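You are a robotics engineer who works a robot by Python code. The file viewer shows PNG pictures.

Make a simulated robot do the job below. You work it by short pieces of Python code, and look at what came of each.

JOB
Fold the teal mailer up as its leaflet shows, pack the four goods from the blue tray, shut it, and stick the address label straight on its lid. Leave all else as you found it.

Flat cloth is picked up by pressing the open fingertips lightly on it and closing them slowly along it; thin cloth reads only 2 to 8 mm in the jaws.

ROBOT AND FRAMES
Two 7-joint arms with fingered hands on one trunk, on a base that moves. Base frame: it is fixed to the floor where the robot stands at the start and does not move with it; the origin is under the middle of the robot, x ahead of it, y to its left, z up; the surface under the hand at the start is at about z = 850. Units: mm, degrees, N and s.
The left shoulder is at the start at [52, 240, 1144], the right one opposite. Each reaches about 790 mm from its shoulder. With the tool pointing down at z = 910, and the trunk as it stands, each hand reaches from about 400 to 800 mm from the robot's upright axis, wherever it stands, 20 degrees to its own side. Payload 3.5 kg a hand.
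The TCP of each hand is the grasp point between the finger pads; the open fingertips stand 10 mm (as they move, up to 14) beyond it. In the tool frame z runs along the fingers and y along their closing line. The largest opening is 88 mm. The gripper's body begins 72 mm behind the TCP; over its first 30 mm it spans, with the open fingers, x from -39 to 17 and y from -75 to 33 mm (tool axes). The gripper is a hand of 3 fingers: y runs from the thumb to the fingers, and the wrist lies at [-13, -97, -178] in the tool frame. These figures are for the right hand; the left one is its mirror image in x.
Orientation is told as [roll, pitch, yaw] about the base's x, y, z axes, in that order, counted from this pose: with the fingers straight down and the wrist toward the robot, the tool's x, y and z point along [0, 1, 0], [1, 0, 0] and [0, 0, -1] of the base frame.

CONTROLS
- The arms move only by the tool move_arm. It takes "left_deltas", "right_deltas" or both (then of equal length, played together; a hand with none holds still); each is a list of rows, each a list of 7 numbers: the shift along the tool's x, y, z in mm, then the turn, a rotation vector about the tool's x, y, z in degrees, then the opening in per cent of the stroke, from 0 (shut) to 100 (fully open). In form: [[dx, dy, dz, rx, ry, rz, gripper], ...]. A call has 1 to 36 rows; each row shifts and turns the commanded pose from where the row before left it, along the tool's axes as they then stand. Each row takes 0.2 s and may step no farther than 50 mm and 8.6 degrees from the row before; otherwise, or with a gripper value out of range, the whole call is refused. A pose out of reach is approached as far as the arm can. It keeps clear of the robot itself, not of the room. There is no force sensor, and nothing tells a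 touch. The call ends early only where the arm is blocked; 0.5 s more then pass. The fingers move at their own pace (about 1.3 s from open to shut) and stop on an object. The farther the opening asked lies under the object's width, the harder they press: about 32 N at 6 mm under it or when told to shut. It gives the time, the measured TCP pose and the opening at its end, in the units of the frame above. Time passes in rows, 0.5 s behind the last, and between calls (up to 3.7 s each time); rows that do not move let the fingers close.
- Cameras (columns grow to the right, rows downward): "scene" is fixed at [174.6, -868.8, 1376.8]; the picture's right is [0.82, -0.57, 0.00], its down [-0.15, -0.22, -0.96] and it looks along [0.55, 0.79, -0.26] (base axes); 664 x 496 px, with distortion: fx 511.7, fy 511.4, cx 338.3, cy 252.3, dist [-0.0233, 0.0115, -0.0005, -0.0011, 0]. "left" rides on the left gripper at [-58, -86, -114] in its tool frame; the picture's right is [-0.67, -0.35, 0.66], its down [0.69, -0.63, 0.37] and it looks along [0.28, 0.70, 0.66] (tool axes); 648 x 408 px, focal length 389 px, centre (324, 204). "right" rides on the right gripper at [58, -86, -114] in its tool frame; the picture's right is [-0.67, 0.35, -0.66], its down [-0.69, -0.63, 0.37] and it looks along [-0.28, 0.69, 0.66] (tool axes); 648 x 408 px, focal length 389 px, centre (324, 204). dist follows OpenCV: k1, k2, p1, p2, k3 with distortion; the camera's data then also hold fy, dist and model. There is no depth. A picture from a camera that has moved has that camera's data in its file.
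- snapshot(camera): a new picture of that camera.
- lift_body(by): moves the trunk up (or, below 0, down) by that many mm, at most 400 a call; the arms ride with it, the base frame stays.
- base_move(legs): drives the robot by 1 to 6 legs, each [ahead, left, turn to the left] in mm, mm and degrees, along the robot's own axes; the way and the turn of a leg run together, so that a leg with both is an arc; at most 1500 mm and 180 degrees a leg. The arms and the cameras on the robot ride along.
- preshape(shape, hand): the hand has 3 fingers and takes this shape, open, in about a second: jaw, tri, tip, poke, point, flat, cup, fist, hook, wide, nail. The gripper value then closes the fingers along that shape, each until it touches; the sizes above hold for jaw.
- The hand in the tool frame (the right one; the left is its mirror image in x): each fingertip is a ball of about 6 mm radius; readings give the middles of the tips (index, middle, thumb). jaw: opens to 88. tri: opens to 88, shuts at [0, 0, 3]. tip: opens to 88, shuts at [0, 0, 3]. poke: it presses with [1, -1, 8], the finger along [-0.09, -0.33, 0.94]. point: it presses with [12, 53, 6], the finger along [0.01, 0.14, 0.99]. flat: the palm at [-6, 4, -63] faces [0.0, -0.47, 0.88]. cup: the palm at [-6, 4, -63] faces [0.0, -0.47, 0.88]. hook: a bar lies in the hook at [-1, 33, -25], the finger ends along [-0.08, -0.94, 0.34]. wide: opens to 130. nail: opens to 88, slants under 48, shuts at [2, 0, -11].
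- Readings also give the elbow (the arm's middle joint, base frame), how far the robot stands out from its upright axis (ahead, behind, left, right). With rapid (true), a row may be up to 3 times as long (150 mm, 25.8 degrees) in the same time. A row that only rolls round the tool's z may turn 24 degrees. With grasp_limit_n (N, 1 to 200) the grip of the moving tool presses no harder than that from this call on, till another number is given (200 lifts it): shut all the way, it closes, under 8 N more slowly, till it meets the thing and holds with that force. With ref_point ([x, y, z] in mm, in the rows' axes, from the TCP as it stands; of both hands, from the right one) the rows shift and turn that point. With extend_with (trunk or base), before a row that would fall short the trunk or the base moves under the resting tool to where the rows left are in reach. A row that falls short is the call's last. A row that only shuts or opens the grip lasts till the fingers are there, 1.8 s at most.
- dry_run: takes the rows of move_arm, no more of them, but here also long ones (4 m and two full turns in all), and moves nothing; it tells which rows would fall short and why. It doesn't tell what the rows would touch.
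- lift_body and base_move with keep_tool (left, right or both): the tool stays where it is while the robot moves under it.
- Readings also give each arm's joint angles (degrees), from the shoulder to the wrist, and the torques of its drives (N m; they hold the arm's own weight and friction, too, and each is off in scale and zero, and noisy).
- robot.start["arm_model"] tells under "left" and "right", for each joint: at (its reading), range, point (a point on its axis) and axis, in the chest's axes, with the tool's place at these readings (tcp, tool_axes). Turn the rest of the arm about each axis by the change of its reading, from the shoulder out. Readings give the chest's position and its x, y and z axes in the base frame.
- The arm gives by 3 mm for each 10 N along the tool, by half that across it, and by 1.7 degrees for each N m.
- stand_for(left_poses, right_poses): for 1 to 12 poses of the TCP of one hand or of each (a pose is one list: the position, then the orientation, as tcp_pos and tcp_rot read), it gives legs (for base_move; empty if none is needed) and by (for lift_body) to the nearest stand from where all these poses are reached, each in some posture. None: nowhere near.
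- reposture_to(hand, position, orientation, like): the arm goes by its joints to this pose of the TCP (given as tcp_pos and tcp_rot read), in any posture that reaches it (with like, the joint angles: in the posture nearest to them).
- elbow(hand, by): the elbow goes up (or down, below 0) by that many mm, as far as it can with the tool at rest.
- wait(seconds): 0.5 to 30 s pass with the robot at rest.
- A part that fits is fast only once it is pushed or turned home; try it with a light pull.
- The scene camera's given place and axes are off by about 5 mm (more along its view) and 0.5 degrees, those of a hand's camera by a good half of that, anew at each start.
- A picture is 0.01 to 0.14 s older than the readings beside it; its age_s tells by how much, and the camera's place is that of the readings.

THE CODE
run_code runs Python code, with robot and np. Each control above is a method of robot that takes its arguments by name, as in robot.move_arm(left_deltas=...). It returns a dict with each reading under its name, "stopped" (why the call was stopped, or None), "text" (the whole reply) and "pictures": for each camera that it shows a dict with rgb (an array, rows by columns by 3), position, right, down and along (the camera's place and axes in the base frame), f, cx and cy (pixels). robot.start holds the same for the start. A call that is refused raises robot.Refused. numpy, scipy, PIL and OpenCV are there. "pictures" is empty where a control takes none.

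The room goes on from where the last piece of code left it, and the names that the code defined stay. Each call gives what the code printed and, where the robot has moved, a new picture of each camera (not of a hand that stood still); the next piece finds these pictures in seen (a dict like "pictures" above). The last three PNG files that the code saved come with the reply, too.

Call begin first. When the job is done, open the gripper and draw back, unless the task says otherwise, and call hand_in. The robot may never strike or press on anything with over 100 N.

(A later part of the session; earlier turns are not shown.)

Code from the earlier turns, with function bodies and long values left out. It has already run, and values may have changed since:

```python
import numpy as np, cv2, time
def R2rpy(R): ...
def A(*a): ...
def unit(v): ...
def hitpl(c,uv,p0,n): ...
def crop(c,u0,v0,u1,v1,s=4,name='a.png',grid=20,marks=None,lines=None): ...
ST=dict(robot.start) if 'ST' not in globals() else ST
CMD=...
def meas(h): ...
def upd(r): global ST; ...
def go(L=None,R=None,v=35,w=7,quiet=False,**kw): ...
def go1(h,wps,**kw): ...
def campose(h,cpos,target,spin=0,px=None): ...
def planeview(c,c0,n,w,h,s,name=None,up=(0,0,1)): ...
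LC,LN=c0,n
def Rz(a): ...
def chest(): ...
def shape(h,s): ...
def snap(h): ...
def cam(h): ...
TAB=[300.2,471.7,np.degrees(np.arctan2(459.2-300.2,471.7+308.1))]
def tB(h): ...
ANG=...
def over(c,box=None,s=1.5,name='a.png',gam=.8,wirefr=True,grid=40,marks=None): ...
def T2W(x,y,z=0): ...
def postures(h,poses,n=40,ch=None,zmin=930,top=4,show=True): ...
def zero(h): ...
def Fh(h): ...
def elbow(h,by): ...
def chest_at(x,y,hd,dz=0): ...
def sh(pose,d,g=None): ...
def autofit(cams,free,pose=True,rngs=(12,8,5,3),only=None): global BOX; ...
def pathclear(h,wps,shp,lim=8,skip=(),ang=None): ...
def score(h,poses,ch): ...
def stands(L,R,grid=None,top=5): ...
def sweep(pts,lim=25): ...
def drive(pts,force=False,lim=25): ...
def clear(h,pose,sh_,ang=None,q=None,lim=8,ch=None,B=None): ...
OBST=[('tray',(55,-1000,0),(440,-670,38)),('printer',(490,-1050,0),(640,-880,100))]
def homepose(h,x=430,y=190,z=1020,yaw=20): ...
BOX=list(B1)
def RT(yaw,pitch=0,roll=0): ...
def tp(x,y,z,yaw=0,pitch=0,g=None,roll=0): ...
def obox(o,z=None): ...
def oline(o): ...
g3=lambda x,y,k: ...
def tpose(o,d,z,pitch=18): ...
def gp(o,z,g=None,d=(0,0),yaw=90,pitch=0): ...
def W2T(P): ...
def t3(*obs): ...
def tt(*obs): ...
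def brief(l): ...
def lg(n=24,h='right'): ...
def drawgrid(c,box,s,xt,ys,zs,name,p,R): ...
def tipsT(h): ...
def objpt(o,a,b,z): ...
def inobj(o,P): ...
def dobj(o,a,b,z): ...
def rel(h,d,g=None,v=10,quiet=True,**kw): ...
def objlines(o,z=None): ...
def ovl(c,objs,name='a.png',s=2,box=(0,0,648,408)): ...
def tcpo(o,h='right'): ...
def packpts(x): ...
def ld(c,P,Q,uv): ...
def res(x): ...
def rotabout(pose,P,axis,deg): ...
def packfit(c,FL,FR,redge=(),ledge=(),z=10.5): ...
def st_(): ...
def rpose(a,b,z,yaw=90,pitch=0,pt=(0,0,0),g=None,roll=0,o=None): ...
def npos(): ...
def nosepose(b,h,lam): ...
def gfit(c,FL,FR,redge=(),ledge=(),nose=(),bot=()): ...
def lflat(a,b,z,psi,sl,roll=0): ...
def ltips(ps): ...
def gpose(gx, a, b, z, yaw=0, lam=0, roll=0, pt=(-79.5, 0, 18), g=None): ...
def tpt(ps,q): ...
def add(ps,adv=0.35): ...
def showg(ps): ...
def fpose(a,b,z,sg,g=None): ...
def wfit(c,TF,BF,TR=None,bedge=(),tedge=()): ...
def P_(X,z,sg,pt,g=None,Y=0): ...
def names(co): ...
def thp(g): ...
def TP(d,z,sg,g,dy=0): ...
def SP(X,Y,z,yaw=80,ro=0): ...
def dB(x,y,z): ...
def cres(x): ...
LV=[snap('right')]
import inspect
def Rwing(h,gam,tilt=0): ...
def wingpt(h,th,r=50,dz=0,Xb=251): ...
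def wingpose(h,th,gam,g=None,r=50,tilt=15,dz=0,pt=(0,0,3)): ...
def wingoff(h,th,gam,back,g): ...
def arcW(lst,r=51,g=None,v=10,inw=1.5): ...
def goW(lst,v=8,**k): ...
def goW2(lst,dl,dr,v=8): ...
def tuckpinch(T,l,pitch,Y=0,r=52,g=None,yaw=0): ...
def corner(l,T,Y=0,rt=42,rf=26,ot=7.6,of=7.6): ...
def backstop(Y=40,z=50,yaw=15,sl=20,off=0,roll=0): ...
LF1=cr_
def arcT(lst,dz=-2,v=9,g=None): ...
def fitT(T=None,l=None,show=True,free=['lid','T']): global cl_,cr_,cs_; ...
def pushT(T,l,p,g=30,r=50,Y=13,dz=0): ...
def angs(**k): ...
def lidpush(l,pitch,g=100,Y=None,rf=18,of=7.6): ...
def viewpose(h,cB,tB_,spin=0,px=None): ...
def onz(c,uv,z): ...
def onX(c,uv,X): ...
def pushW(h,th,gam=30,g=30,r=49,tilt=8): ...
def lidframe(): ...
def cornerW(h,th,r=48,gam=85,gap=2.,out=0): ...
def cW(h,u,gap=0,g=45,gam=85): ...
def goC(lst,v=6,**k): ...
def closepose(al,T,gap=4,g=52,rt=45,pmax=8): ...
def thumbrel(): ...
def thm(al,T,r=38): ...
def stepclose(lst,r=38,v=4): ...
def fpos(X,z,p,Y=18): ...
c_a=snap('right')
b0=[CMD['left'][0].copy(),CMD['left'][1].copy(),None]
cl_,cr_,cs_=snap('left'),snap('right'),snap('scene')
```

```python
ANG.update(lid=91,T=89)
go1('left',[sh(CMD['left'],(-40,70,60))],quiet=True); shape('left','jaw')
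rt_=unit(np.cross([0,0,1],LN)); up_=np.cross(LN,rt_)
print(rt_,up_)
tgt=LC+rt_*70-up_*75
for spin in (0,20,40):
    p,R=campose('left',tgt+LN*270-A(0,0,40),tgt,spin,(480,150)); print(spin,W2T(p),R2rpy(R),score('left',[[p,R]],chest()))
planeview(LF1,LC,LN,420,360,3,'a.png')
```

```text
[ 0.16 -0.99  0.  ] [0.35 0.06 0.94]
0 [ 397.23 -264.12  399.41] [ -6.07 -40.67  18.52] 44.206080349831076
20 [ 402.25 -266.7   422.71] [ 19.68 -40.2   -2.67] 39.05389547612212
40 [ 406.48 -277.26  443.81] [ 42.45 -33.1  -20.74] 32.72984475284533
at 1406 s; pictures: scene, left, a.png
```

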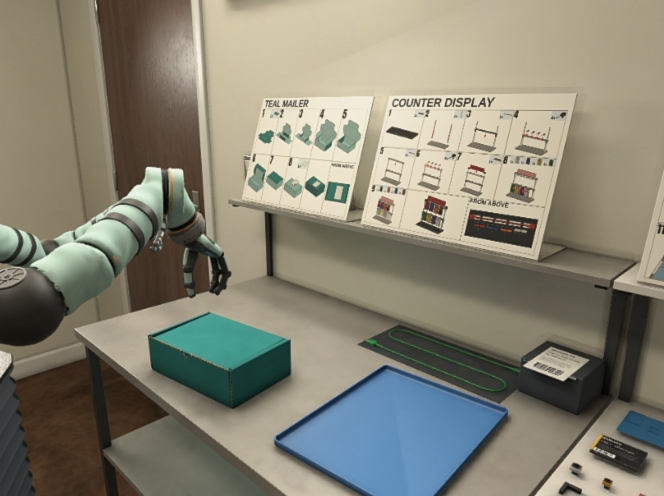

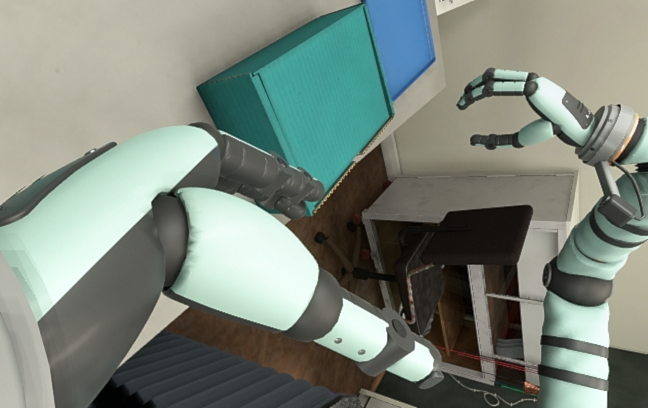

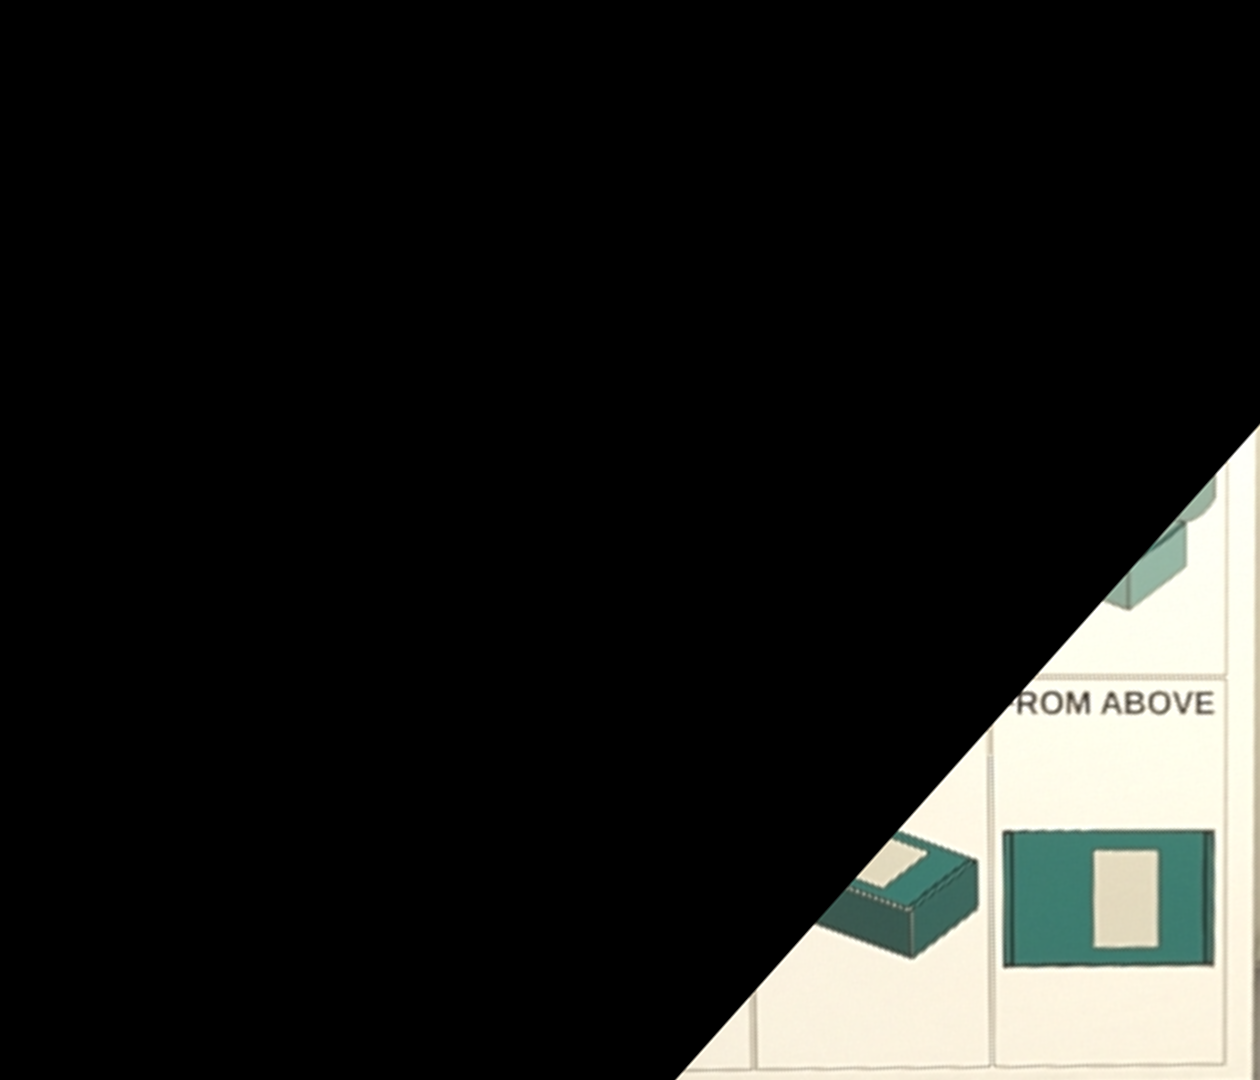

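```python
print(type(LV), LV.keys() if isinstance(LV,dict) else len(LV))
lv=LV if isinstance(LV,dict) and 'rgb' in LV else (list(LV.values())[0] if isinstance(LV,dict) else LV[0])
crop(lv,0,0,648,408,2,'a.png'); crop(cs_,500,325,620,425,8,'b.png')
```

```text
<class 'list'> 2
at 1406 s; pictures: a.png, b.png
```

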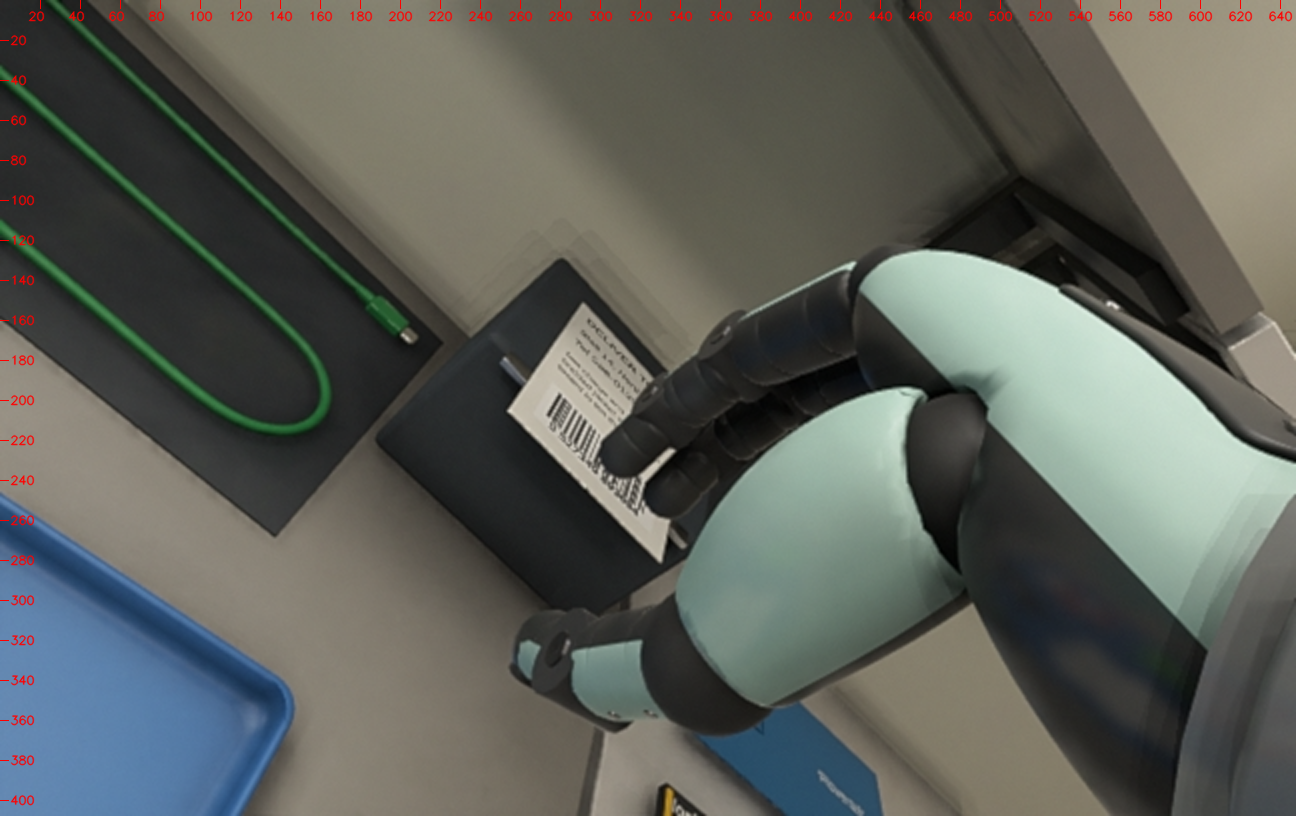

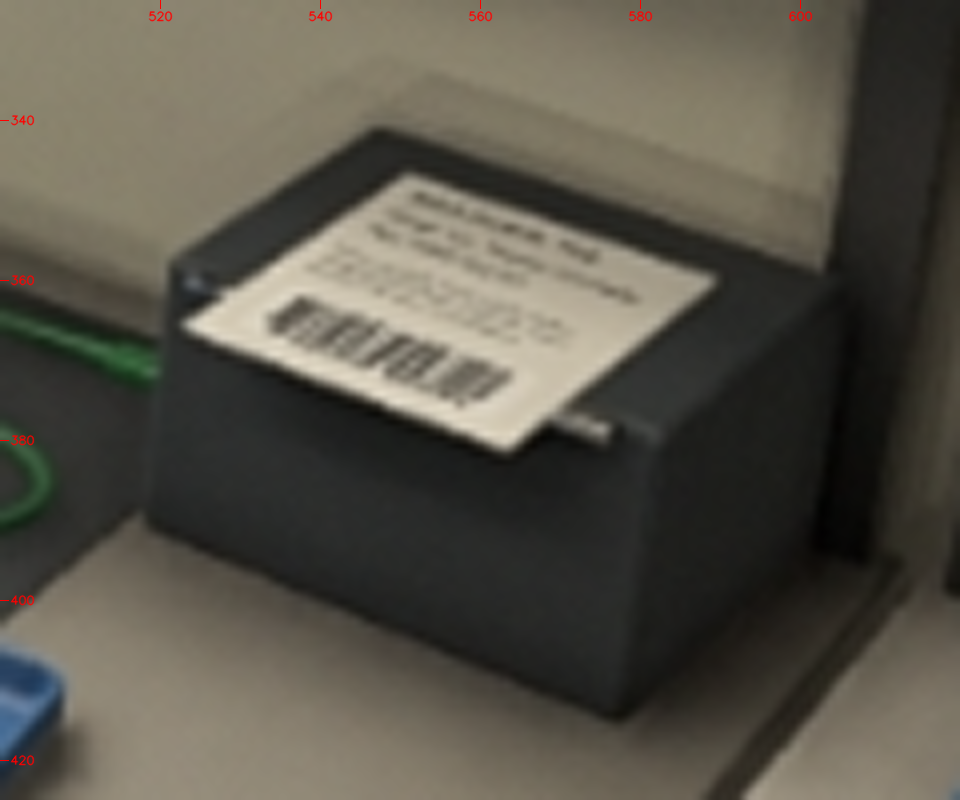

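```python
hr=homepose('right',440,250,1090,30); hl=homepose('left',420,250,1090,30); hr[2]=hl[2]=35
print(pathclear('right',[hr],35), pathclear('left',[hl],100))
go(L=[hl],R=[hr])
OBST[:]=[('tray',(50,-985,0),(405,-680,16)),('printer',(484,-1050,0),(610,-920,74)),('shelf',(470,-1300,245),(700,0,290))]
PKs=[tp(410,-980,100,-3,-55)[:2],tp(467,-983,77,-3,-60)[:2],tp(400,-980,160,-3,-75)[:2]]
o=stands(None,PKs,[(x,y,hd) for x in (-340,-300) for y in (-900,-820,-740,-660) for hd in (-15,0,15,30)],top=8)
```

```text
({}, 'margin 18') ({}, 'margin 6')
left t 1410.4 [ 436.3  335.7 1090.4] [ -0.1   0.1 -49.2] err [ 0.64 -0.26  0.4 ] [0.01 0.14 0.3 ] w 29.7 q [  46   56    5  129  128 -136   76] el [ 337  596 1050]
right t 1410.4 [ 288.3 -141.5 1089.6] [-0.1  0.  10.2] err [ 0.69  0.54 -0.4 ] [-0.1  -0.02 -0.3 ] w 30.6 q [ 58  90 -26 126 116 -83  50] el [ -49 -306 1196]
[(45, 99, 45, -300, -900, 15), (44, 99, 44, -340, -900, 30), (38, 99, 38, -340, -820, 15), (37, 99, 37, -300, -820, 15), (35, 99, 35, -300, -900, 30), (34, 99, 34, -340, -900, 15), (31, 99, 31, -300, -820, 0), (24, 99, 24, -300, -900, 0)]
at 1410 s; pictures: scene, right, left
```

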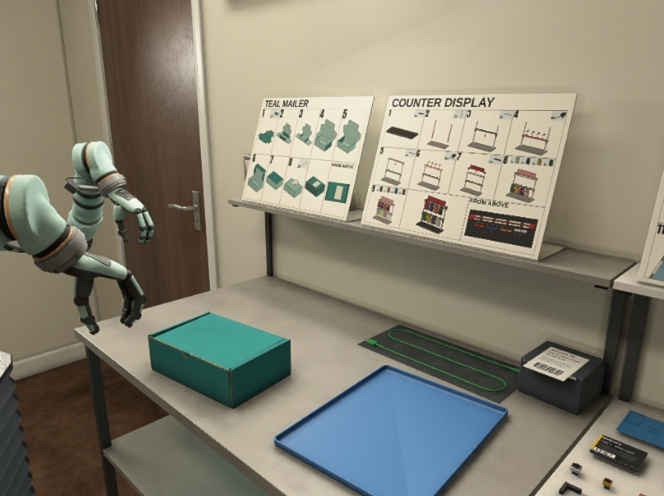

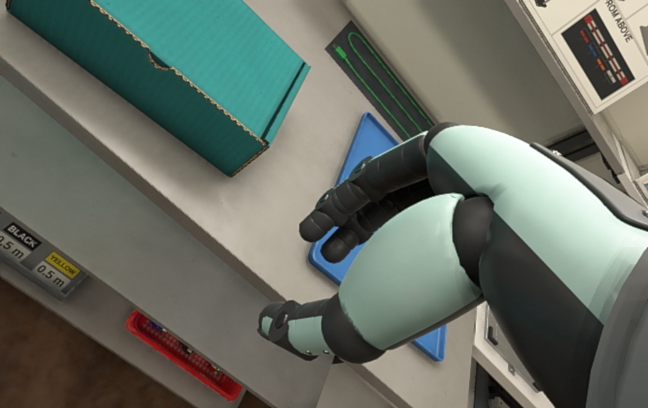

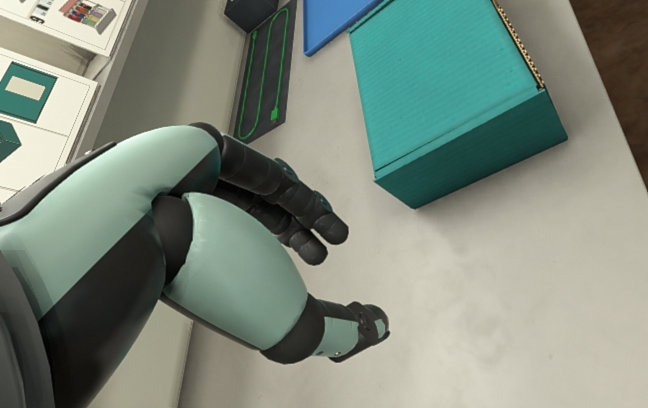

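```python
cams=[cam('left'),cam('right'),cam('scene')]
autofit(cams,['B','F'],rngs=(5,4,3))
elbow('right',-90)
P=T2W(-305,-800); ch=chest_at(P[0],P[1],TAB[2]+8)
qs=postures('right',PKs,ch=ch,zmin=960)
print(sweep([(-480,-160,-31),(-480,-800,8),(-305,-800,8)],25))
drive([(-480,-160,8),(-480,-800,8),(-305,-800,8)])
```

```text
fit [519.   60.6  19.6] {'B': (89.9, 0), 'F': (88.0, 24)} n [10, 17, 28] med 0.52
right t 1411.5 [ 289.6 -140.6 1089.7] [ 0.   0.  10.2] err [ 1.99  1.44 -0.3 ] [ 0.   0.  -0.3] w 30.7 q [  47   69   -3  126  119 -113   62] el [   1 -303 1097]
right 30 [ 43.  46. -40.  92. -19. -60. 105.] m 50 [ 535. -683.  980.] -> [ 40.  44. -38.  92. -46. -61. 122.] [ 526. -683.  969.]
right 30 [ 52.  53. -55.  92. -13. -67. 119.] m 40 [ 558. -693. 1025.] -> [ 49.  52. -53.  92. -36. -73. 132.] [ 551. -694. 1013.]
right 30 [ 54.  54. -59.  92. 130.  69. -95.] m 34 [ 562. -693. 1035.] -> [ 51.  53. -56.  92. 104.  76. -88.] [ 555. -694. 1022.]
right 30 [  43.   46.  -40.   92.  129.   60. -106.] m 35 [ 536. -684.  982.] -> [ 40.  43. -36.  92. 101.  60. -92.] [ 524. -681.  965.]
{}
robot (table) [-301.65 -797.21    8.58] [492.0, 264.0, 540.0, 573.0]
at 1420 s; pictures: scene, right, left
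```

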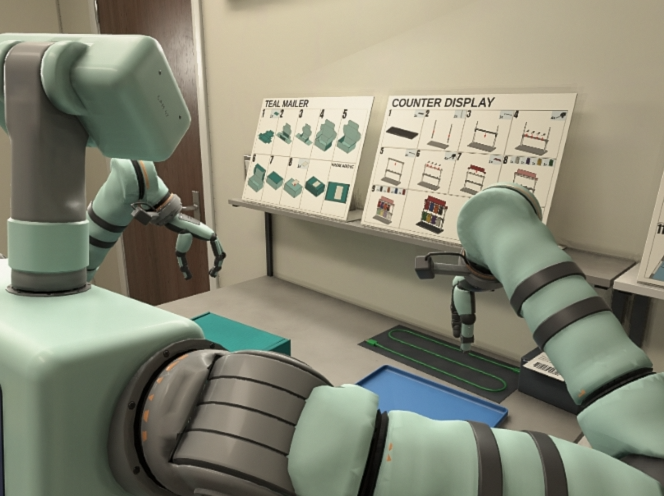

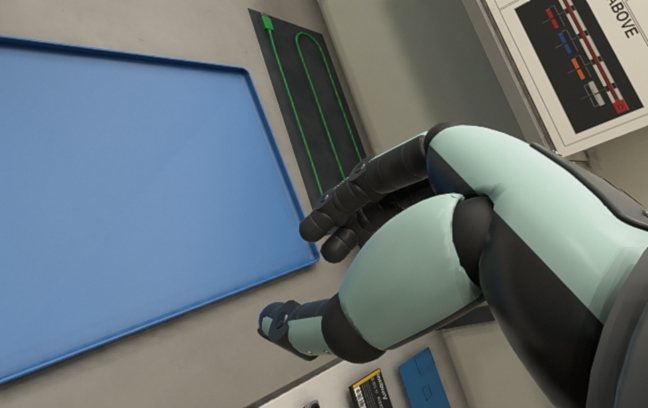

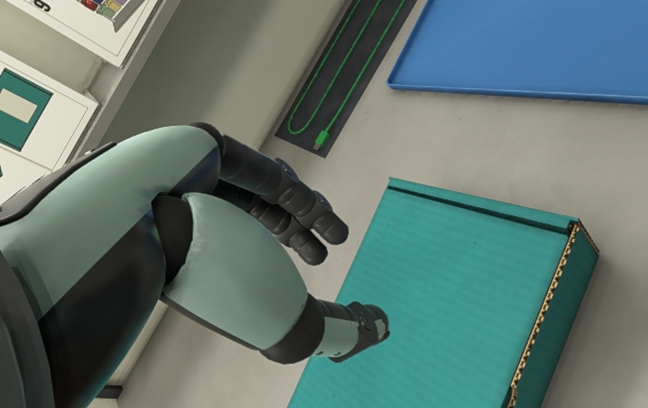

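```python
w=[tp(300,-1010,200,5,-30,30),tp(385,-1010,150,-3,-52,30)]
print(pathclear('right',w,30,lim=20))
go1('right',w,v=30)
if ST['right_elbow'][2]<1010: elbow('right',1020-ST['right_elbow'][2])
v1=snap('right')
w=[tp(400,-1000,100,-3,-56,30)]
print(pathclear('right',w,30,lim=25)); go1('right',w,v=20); v2=snap('right')
crop(v1,120,160,400,408,3.5,'a.png'); crop(v2,120,120,400,368,3.5,'b.png')
```

```text
({}, 'margin 18')
right t 1422.9 [ 878.  -441.6 1002.4] [ -0.4 -52.2   8.8] err [-1.22 -0.58  2.4 ] [-0.21 -0.23 -0.04] w 25.2 q [ 29  33  -8 106  -4 -54  62] el [ 484 -661  921]
right t 1424.1 [ 877.6 -441.4 1002.4] [ -0.4 -52.3   8.6] err [-1.62 -0.38  2.4 ] [-0.2  -0.33 -0.24] w 25.2 q [ 40  58 -36 106  -2 -66 101] el [ 531 -728 1021]
({}, 'margin 39')
right t 1425.1 [ 889.3 -428.9  950.2] [ -0.5 -56.    8.7] err [-2.62 -0.68  0.2 ] [-0.28 -0.04 -0.24] w 25.2 q [ 38  51 -39  97 -20 -61 109] el [ 525 -709  989]
at 1425 s; pictures: scene, right, a.png, b.png
```

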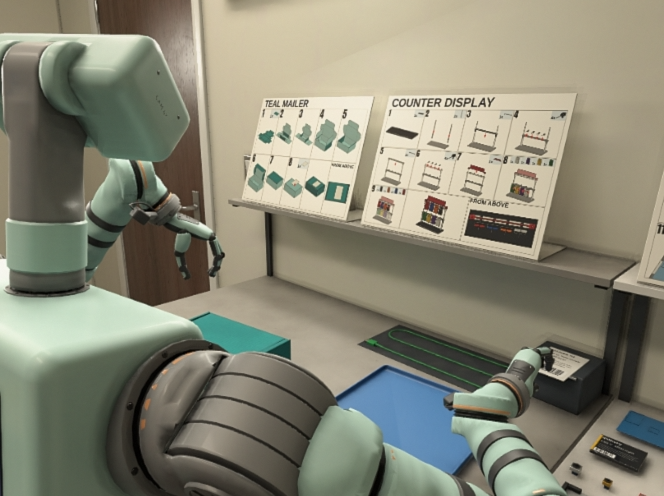

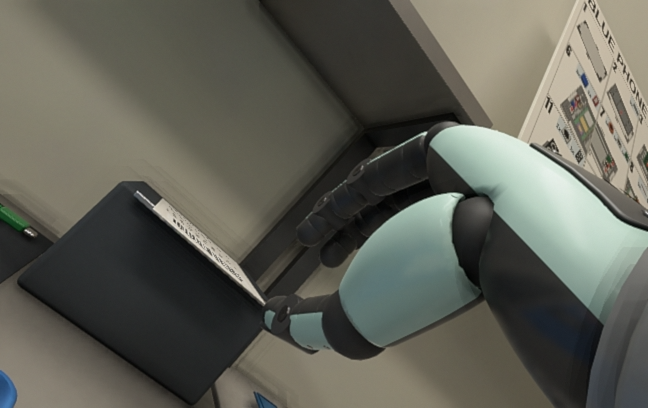

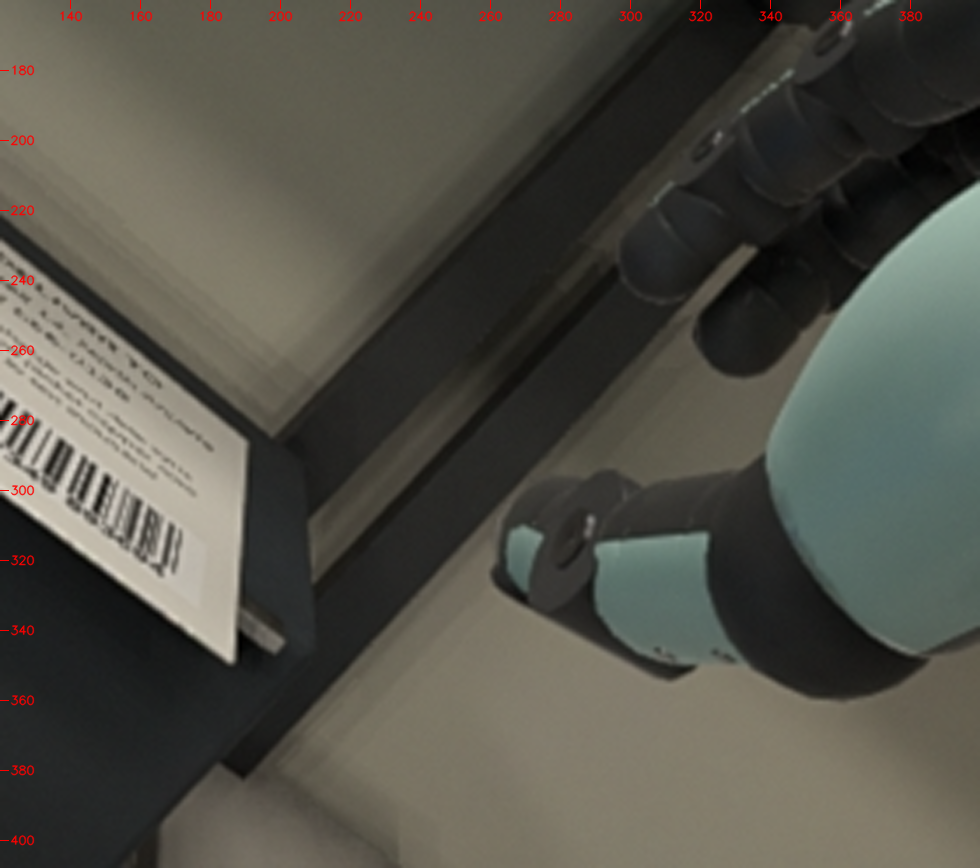

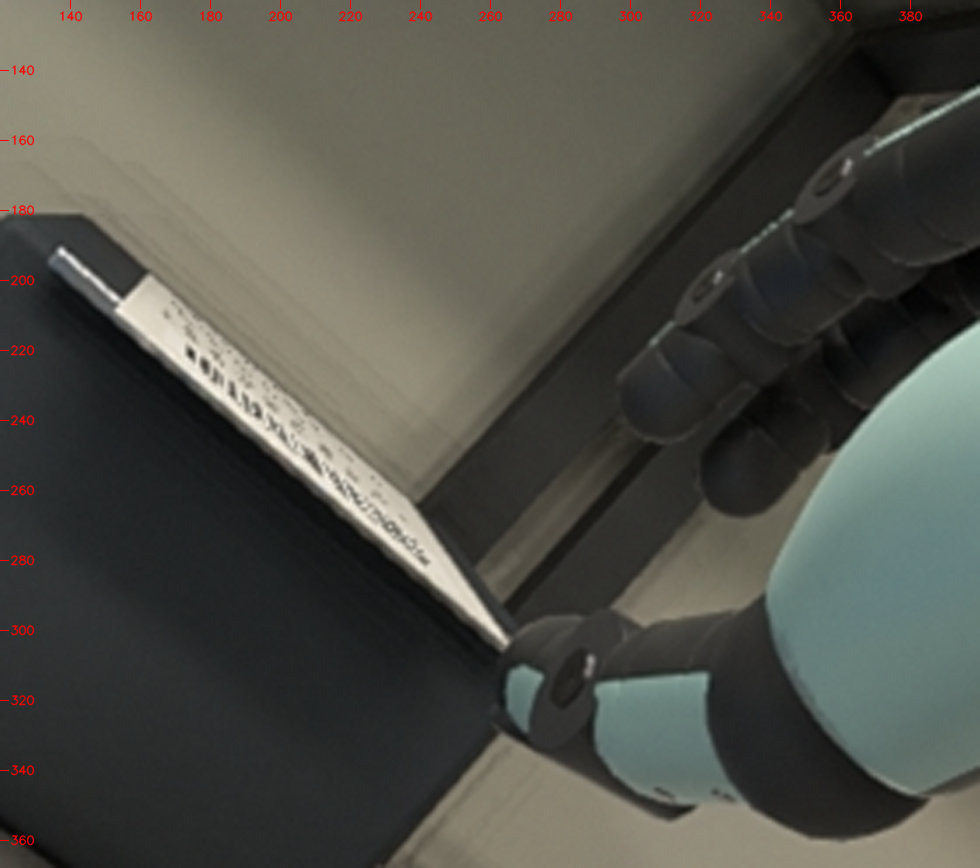

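```python
crop(v1,30,170,230,370,4.5,'a.png')
print('FL',tt((v2,(152.5,209)),(lv,(253.5,205.5))))
print('FR',tt((v1,(186.5,349.5)),(lv,(330.5,281)),(v2,(268,308))))
print('BL',tt((v2,(162,198)),(lv,(291.5,151))))
print('BR',tt((v1,(190.5,285.5)),(v2,(237.5,263))))
print('roller L',tt((v2,(135.5,193)),(lv,(251.5,180))),'R',tt((v1,(199.5,344)),(lv,(343,273))))
```

```text
FL (array([ 460.63, -946.62,   73.78]), ([array([-1.6, -0.8]), array([1. , 0.6])],))
FR (array([  457.41, -1024.15,    74.06]), ([array([-0.4,  1. ]), array([1.7, 1.3]), array([-2.3, -2.1])],))
BL (array([ 576.84, -951.94,   74.23]), ([array([-0.5, -0.3]), array([0.4, 0.2])],))
BR (array([  572.44, -1029.51,    75.2 ]), ([array([0.3, 0.5]), array([-0.3, -0.5])],))
roller L (array([ 486.95, -936.23,   72.1 ]), ([array([-1. , -0.5]), array([0.7, 0.4])],)) R (array([  480.32, -1035.47,    73.01]), ([array([-0.8, -0. ]), array([0.6, 0.2])],))
at 1425 s; pictures: a.png
```

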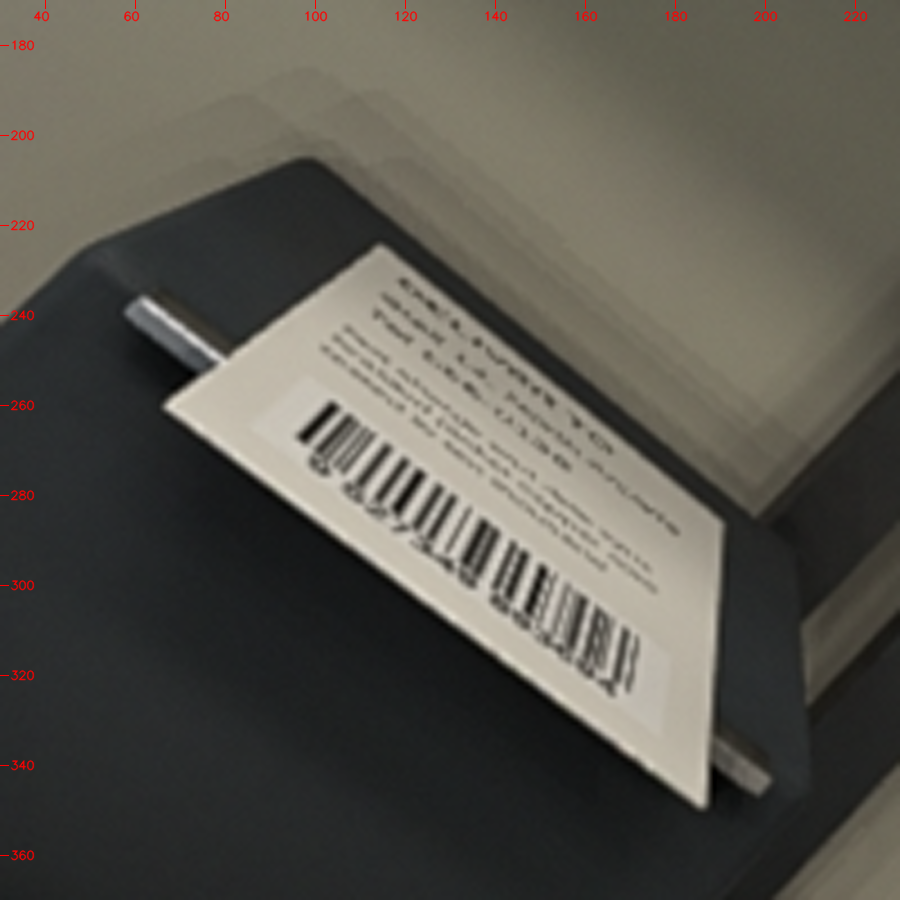

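```python
print('FL',tt((v1,(66,260)),(v2,(152.5,209))),'BL',tt((v1,(114.5,224)),(v2,(162,198))))
LE_=A(459,-985.4,74); LYAW=-2.7
def labpose(s,dz=0,pitch=-60,g=None,lat=0):
    R=RT(LYAW,pitch); d=Rz(LYAW)@A(s,lat,0); P=T2W(LE_[0]+d[0],LE_[1]+d[1],LE_[2]+dz)
    return [P-R@A(0,0,3),R,g]
print(clear('right',labpose(13),20,q=None,lim=30), pathclear('right',[labpose(-22,0),labpose(13)],25,lim=30))
go1('right',[labpose(-25,2,g=25)],v=12); print(tipsT('right'),W2T(A(*ST['right_elbow'])))
v3=snap('right'); crop(v3,150,100,420,368,3.5,'a.png')
```

```text
FL (array([ 462.25, -947.37,   73.86]), ([array([0.1, 0.2]), array([-0.1, -0.2])],)) BL (array([ 580.56, -952.69,   74.1 ]), ([array([-0.2, -0.2]), array([0.2, 0.2])],))
['thumb-printer 14', 'index-printer 7', 'middle-printer 7', 'wrist-tray 23', 'cam-tray 19'] ({'wrist-tray': (23.0, 0.4), 'cam-tray': (19.0, 0.4), 'arm-tray': (24.0, 0.4), 'thumb-printer': (15.0, 0.8), 'index-printer': (9.0, 0.8), 'middle-printer': (9.0, 0.8)}, 'margin 49')
right t 1426.3 [ 917.  -408.3  926.9] [ -0.5 -60.    9.4] err [-2.55 -1.94 -0.6 ] [-0.25 -0.04  0.14] w 21.9 q [ 41  44 -41  84 -35 -55 118] el [ 534 -666  973]
[[ 440.58 -980.76   89.92]
 [ 439.22 -995.32   90.16]
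 [ 421.91 -985.26   61.8 ]] [    1.92 -1161.81   122.9 ]
at 1426 s; pictures: scene, right, a.png
```

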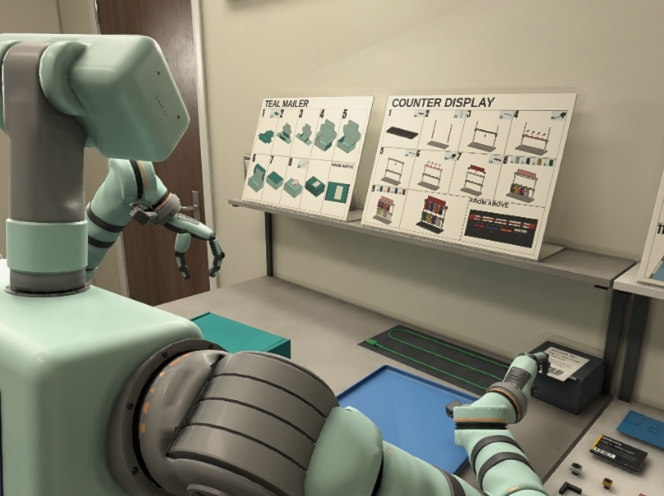

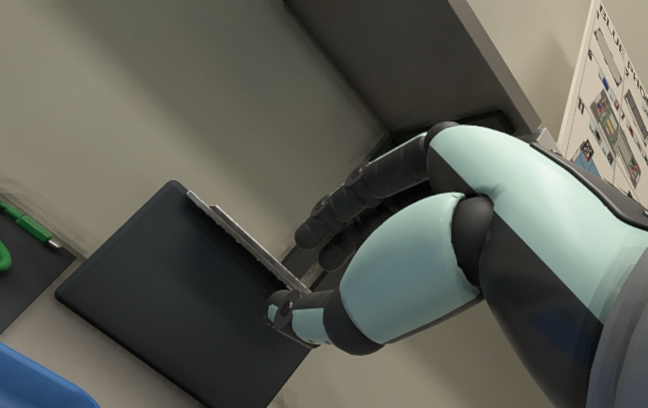

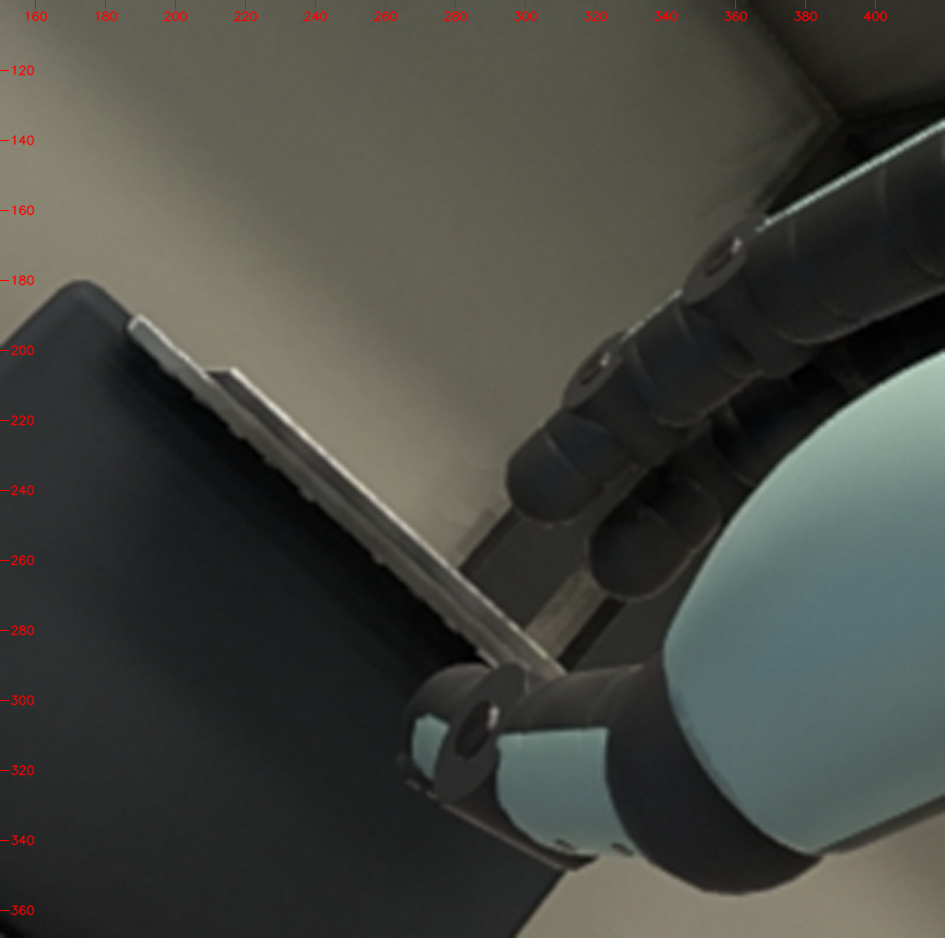

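```python
print('FL',tt((v1,(66,260)),(v2,(152.5,209)),(v3,(217,205.5))))
elbow('right',30)
LE_=A(460.3,-985.8,74)
tg=labpose(13.5,-0.5,g=25)
go1('right',[labpose(-5,0,g=25)],v=8,quiet=True)
rel('right',tg[0]-meas('right')[0],None,6); print(tipsT('right'))
v4=snap('right'); crop(v4,200,130,420,350,4,'a.png')
```

```text
FL (array([ 457.94, -946.73,   75.27]), ([array([-1.2, -0.5]), array([ 0.8, -2.4]), array([0.4, 3.3])],))
right t 1427.0 [ 917.3 -407.9  927.4] [ -0.6 -60.3   9.3] err [-2.25 -1.54 -0.1 ] [-0.25 -0.34 -0.04] w 21.8 q [ 48  50 -54  84 -29 -63 128] el [ 551 -678 1010]
[[ 483.   -981.17   87.68]
 [ 481.6  -995.72   87.94]
 [ 463.84 -986.14   58.2 ]]
at 1429 s; pictures: scene, right, a.png
```

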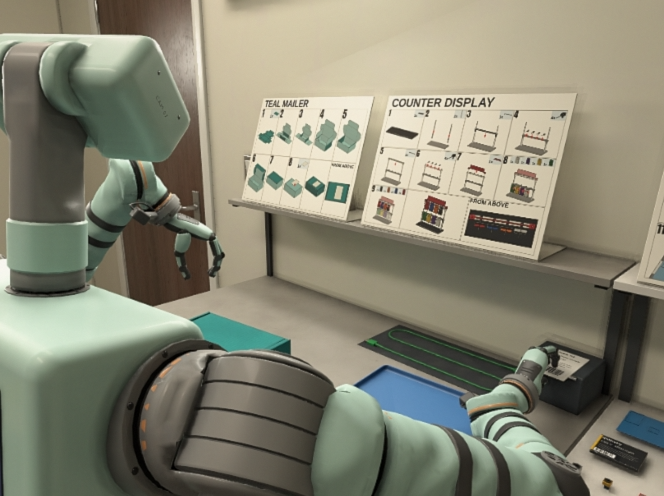

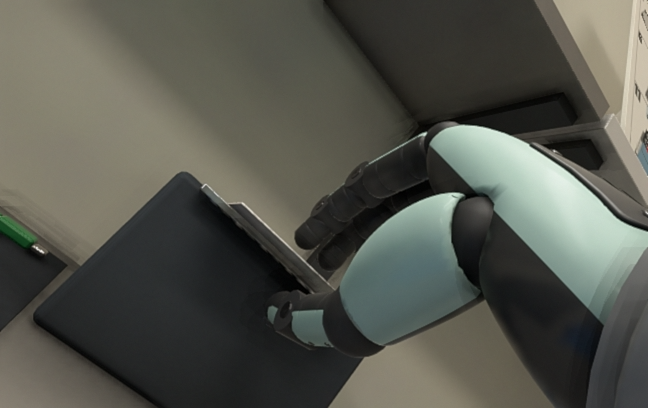

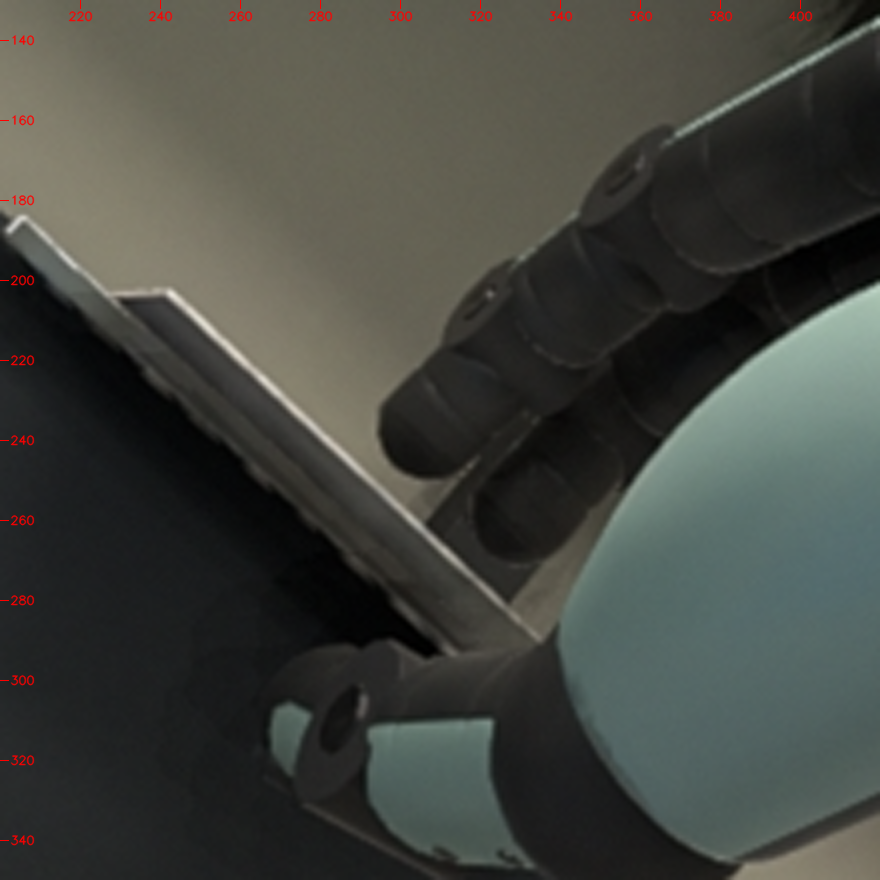

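```python
nrm=Rz(TAB[2]+LYAW)@A(1,0,0)
for c_,uvs in ((v4,[(243,203),(335,290.5)]),(v3,[(217,205.5),(311,292)])):
    print([W2T(hitpl(c_,uv,T2W(*LE_),nrm)).round(1) for uv in uvs])
zl=W2T(hitpl(v4,(290,247.5),T2W(*LE_),nrm))[2]; mid_=tipsT('right'); zm=(mid_[:2,2].mean()+mid_[2,2])/2; print(zl,zm)
if abs(zl-0.4-zm)>0.8: rel('right',A(0,0,float(np.clip(zl-0.4-zm,-3,3))),None,3)
go1('right',[[None,None,10]],grasp_limit_n=5,quiet=True); print(tipsT('right'))
go1('right',[[None,None,0]],grasp_limit_n=5); print(tipsT('right'),ST['right_fingertips'])
v5=snap('right'); crop(v5,200,130,420,350,4,'a.png')
```

```text
[array([ 462.1, -947.7,   75.7]), array([ 459.9, -994.7,   75.5])]
[array([ 462.2, -946.3,   76.6]), array([  459.3, -1006.4,    76.5])]
75.6497726570309 73.00336595262021
[[ 479.05 -980.31   84.92]
 [ 479.2  -994.73   85.22]
 [ 468.45 -985.81   67.59]]
right t 1431.6 [ 958.9 -399.7  928.3] [ -0.6 -60.1   9.4] err [-1.61  0.12  1.35] [-0.28 -0.15  0.06] w 1.9 q [ 54  46 -56  71 -32 -56 131] el [ 570 -644 1016]
[[ 475.63 -980.61   81.35]
 [ 476.17 -994.75   81.89]
 [ 468.68 -985.35   70.48]] [[5.0, 4.7, 2.0], [-9.1, 5.7, 2.8], [0.0, -8.1, 1.6]]
at 1432 s; pictures: scene, right, a.png
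```

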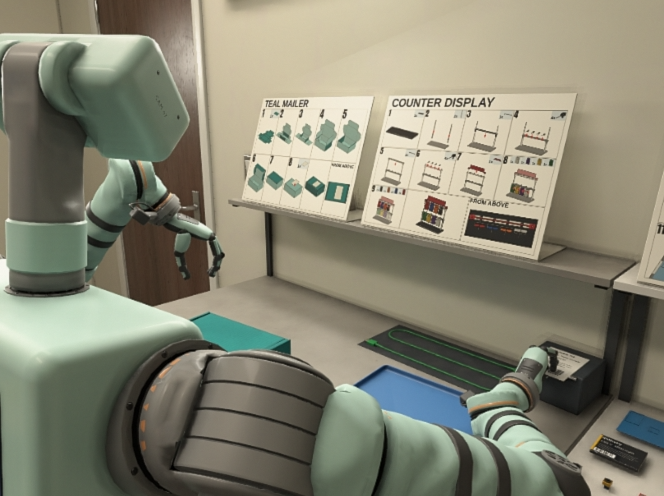

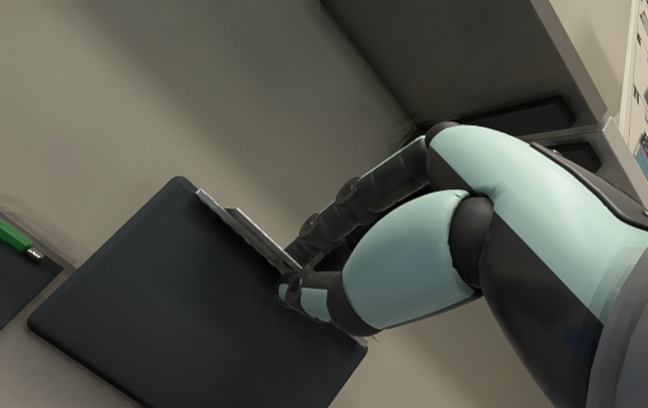

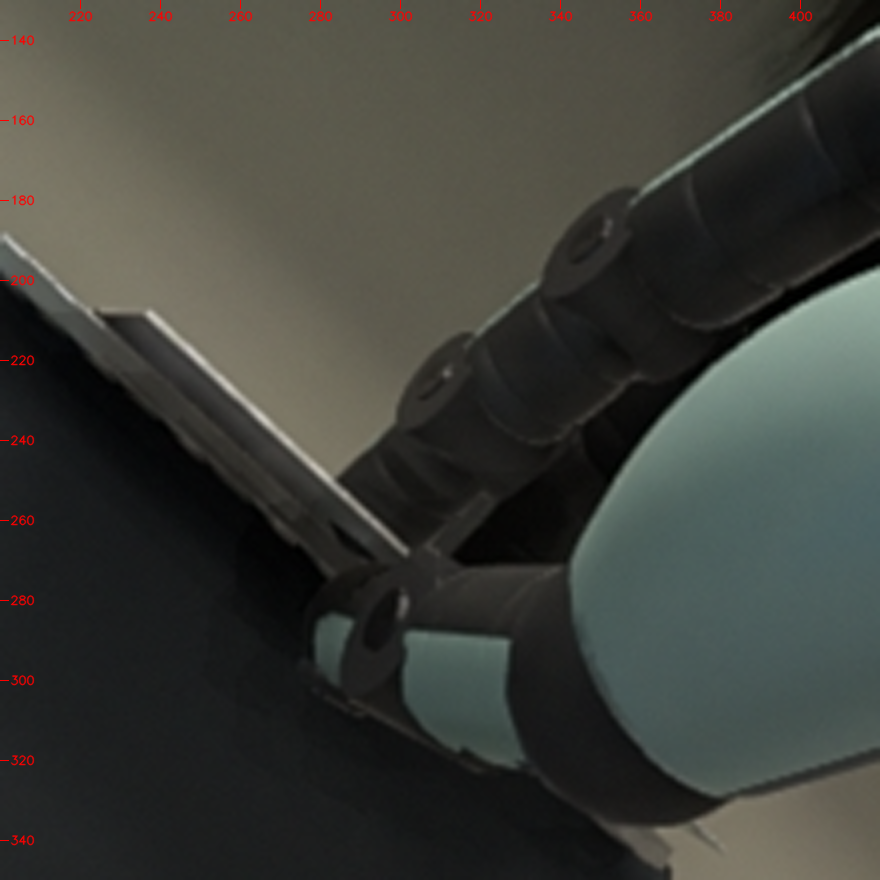

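```python
zero('right')
def shT(pose,d,g=None): return [pose[0]+Rz(TAB[2]+LYAW)@A(*d),pose[1],g]
go1('right',[shT(CMD['right'],(-3,0,4))],v=2,quiet=True); print(Fh('right'),tipsT('right'))
go1('right',[shT(CMD['right'],(-9,0,6))],v=3,quiet=True); print(Fh('right'),tipsT('right'),ST['right_fingertips'])
v6=snap('right'); cs_=snap('scene'); crop(v6,100,130,420,380,3,'a.png'); crop(cs_,490,325,620,425,7,'b.png')
```

```text
[0.08 0.45 0.3 ] [[ 473.69 -982.55   83.21]
 [ 473.11 -996.34   83.59]
 [ 467.27 -987.01   73.65]]
[-1.34  0.57  0.26] [[ 464.15 -981.22   89.81]
 [ 463.6  -995.     90.18]
 [ 457.74 -985.68   80.25]] [[4.2, 4.3, 3.0], [-9.6, 4.6, 2.9], [-0.5, -7.1, 2.4]]
at 1434 s; pictures: scene, right, a.png, b.png
```

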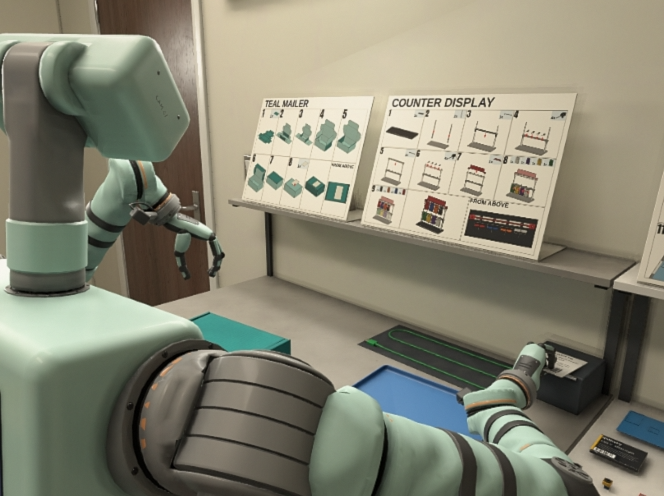

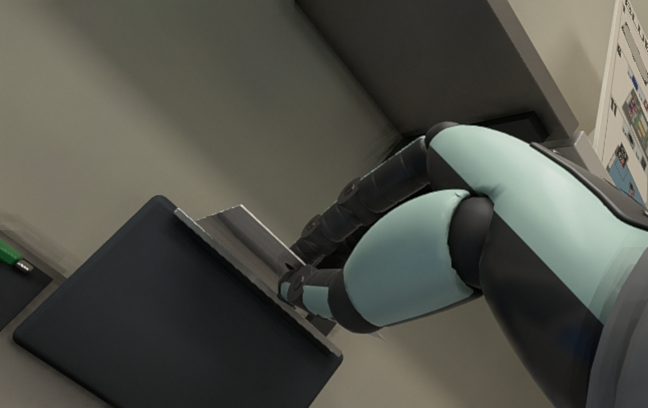

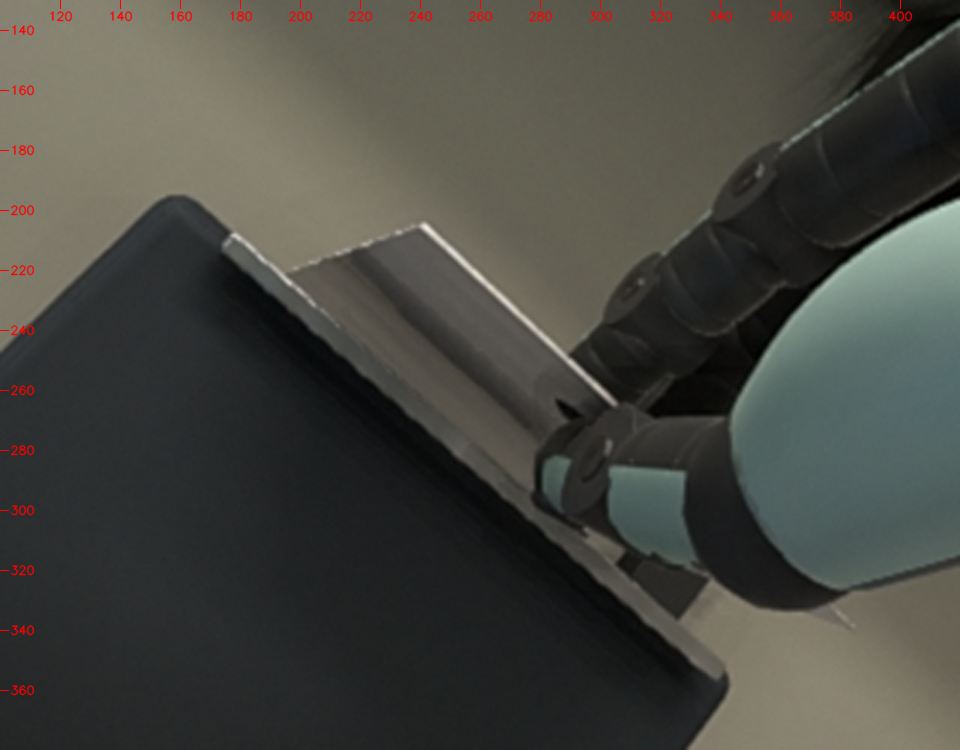

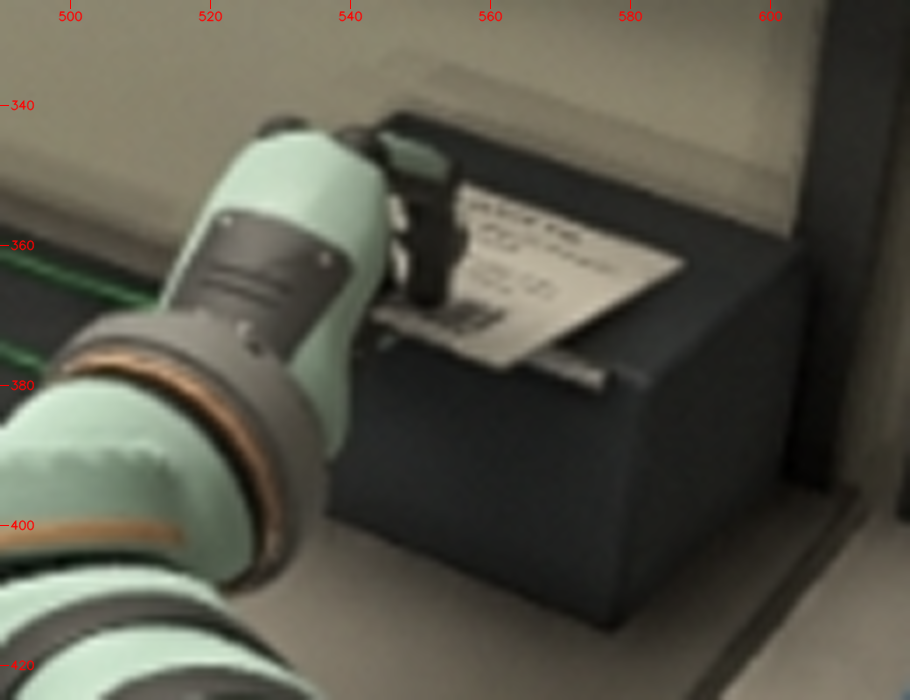

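```python
go1('right',[labpose(-8,25,-66),labpose(-25,50,-74),labpose(-60,80,-78)],v=7,w=3); print(ST['right_fingertips'],W2T(A(*ST['right_elbow'])))
v7=snap('right'); cs_=snap('scene'); crop(v7,60,100,460,408,2.5,'a.png'); crop(cs_,440,290,620,425,5,'b.png')
```

```text
right t 1437.2 [ 885.7 -413.5 1005.5] [  0.  -78.3   8.7] err [-0.28 -1.58  0.88] [ 0.05 -0.3  -0.12] w 1.0 q [ 44  52 -50  92 -43 -73 136] el [ 540 -696 1002]
[[2.9, 4.0, 2.6], [-9.6, 4.6, 2.9], [-1.6, -5.6, 2.3]] [    2.14 -1192.27   152.1 ]
at 1437 s; pictures: scene, right, a.png, b.png
```

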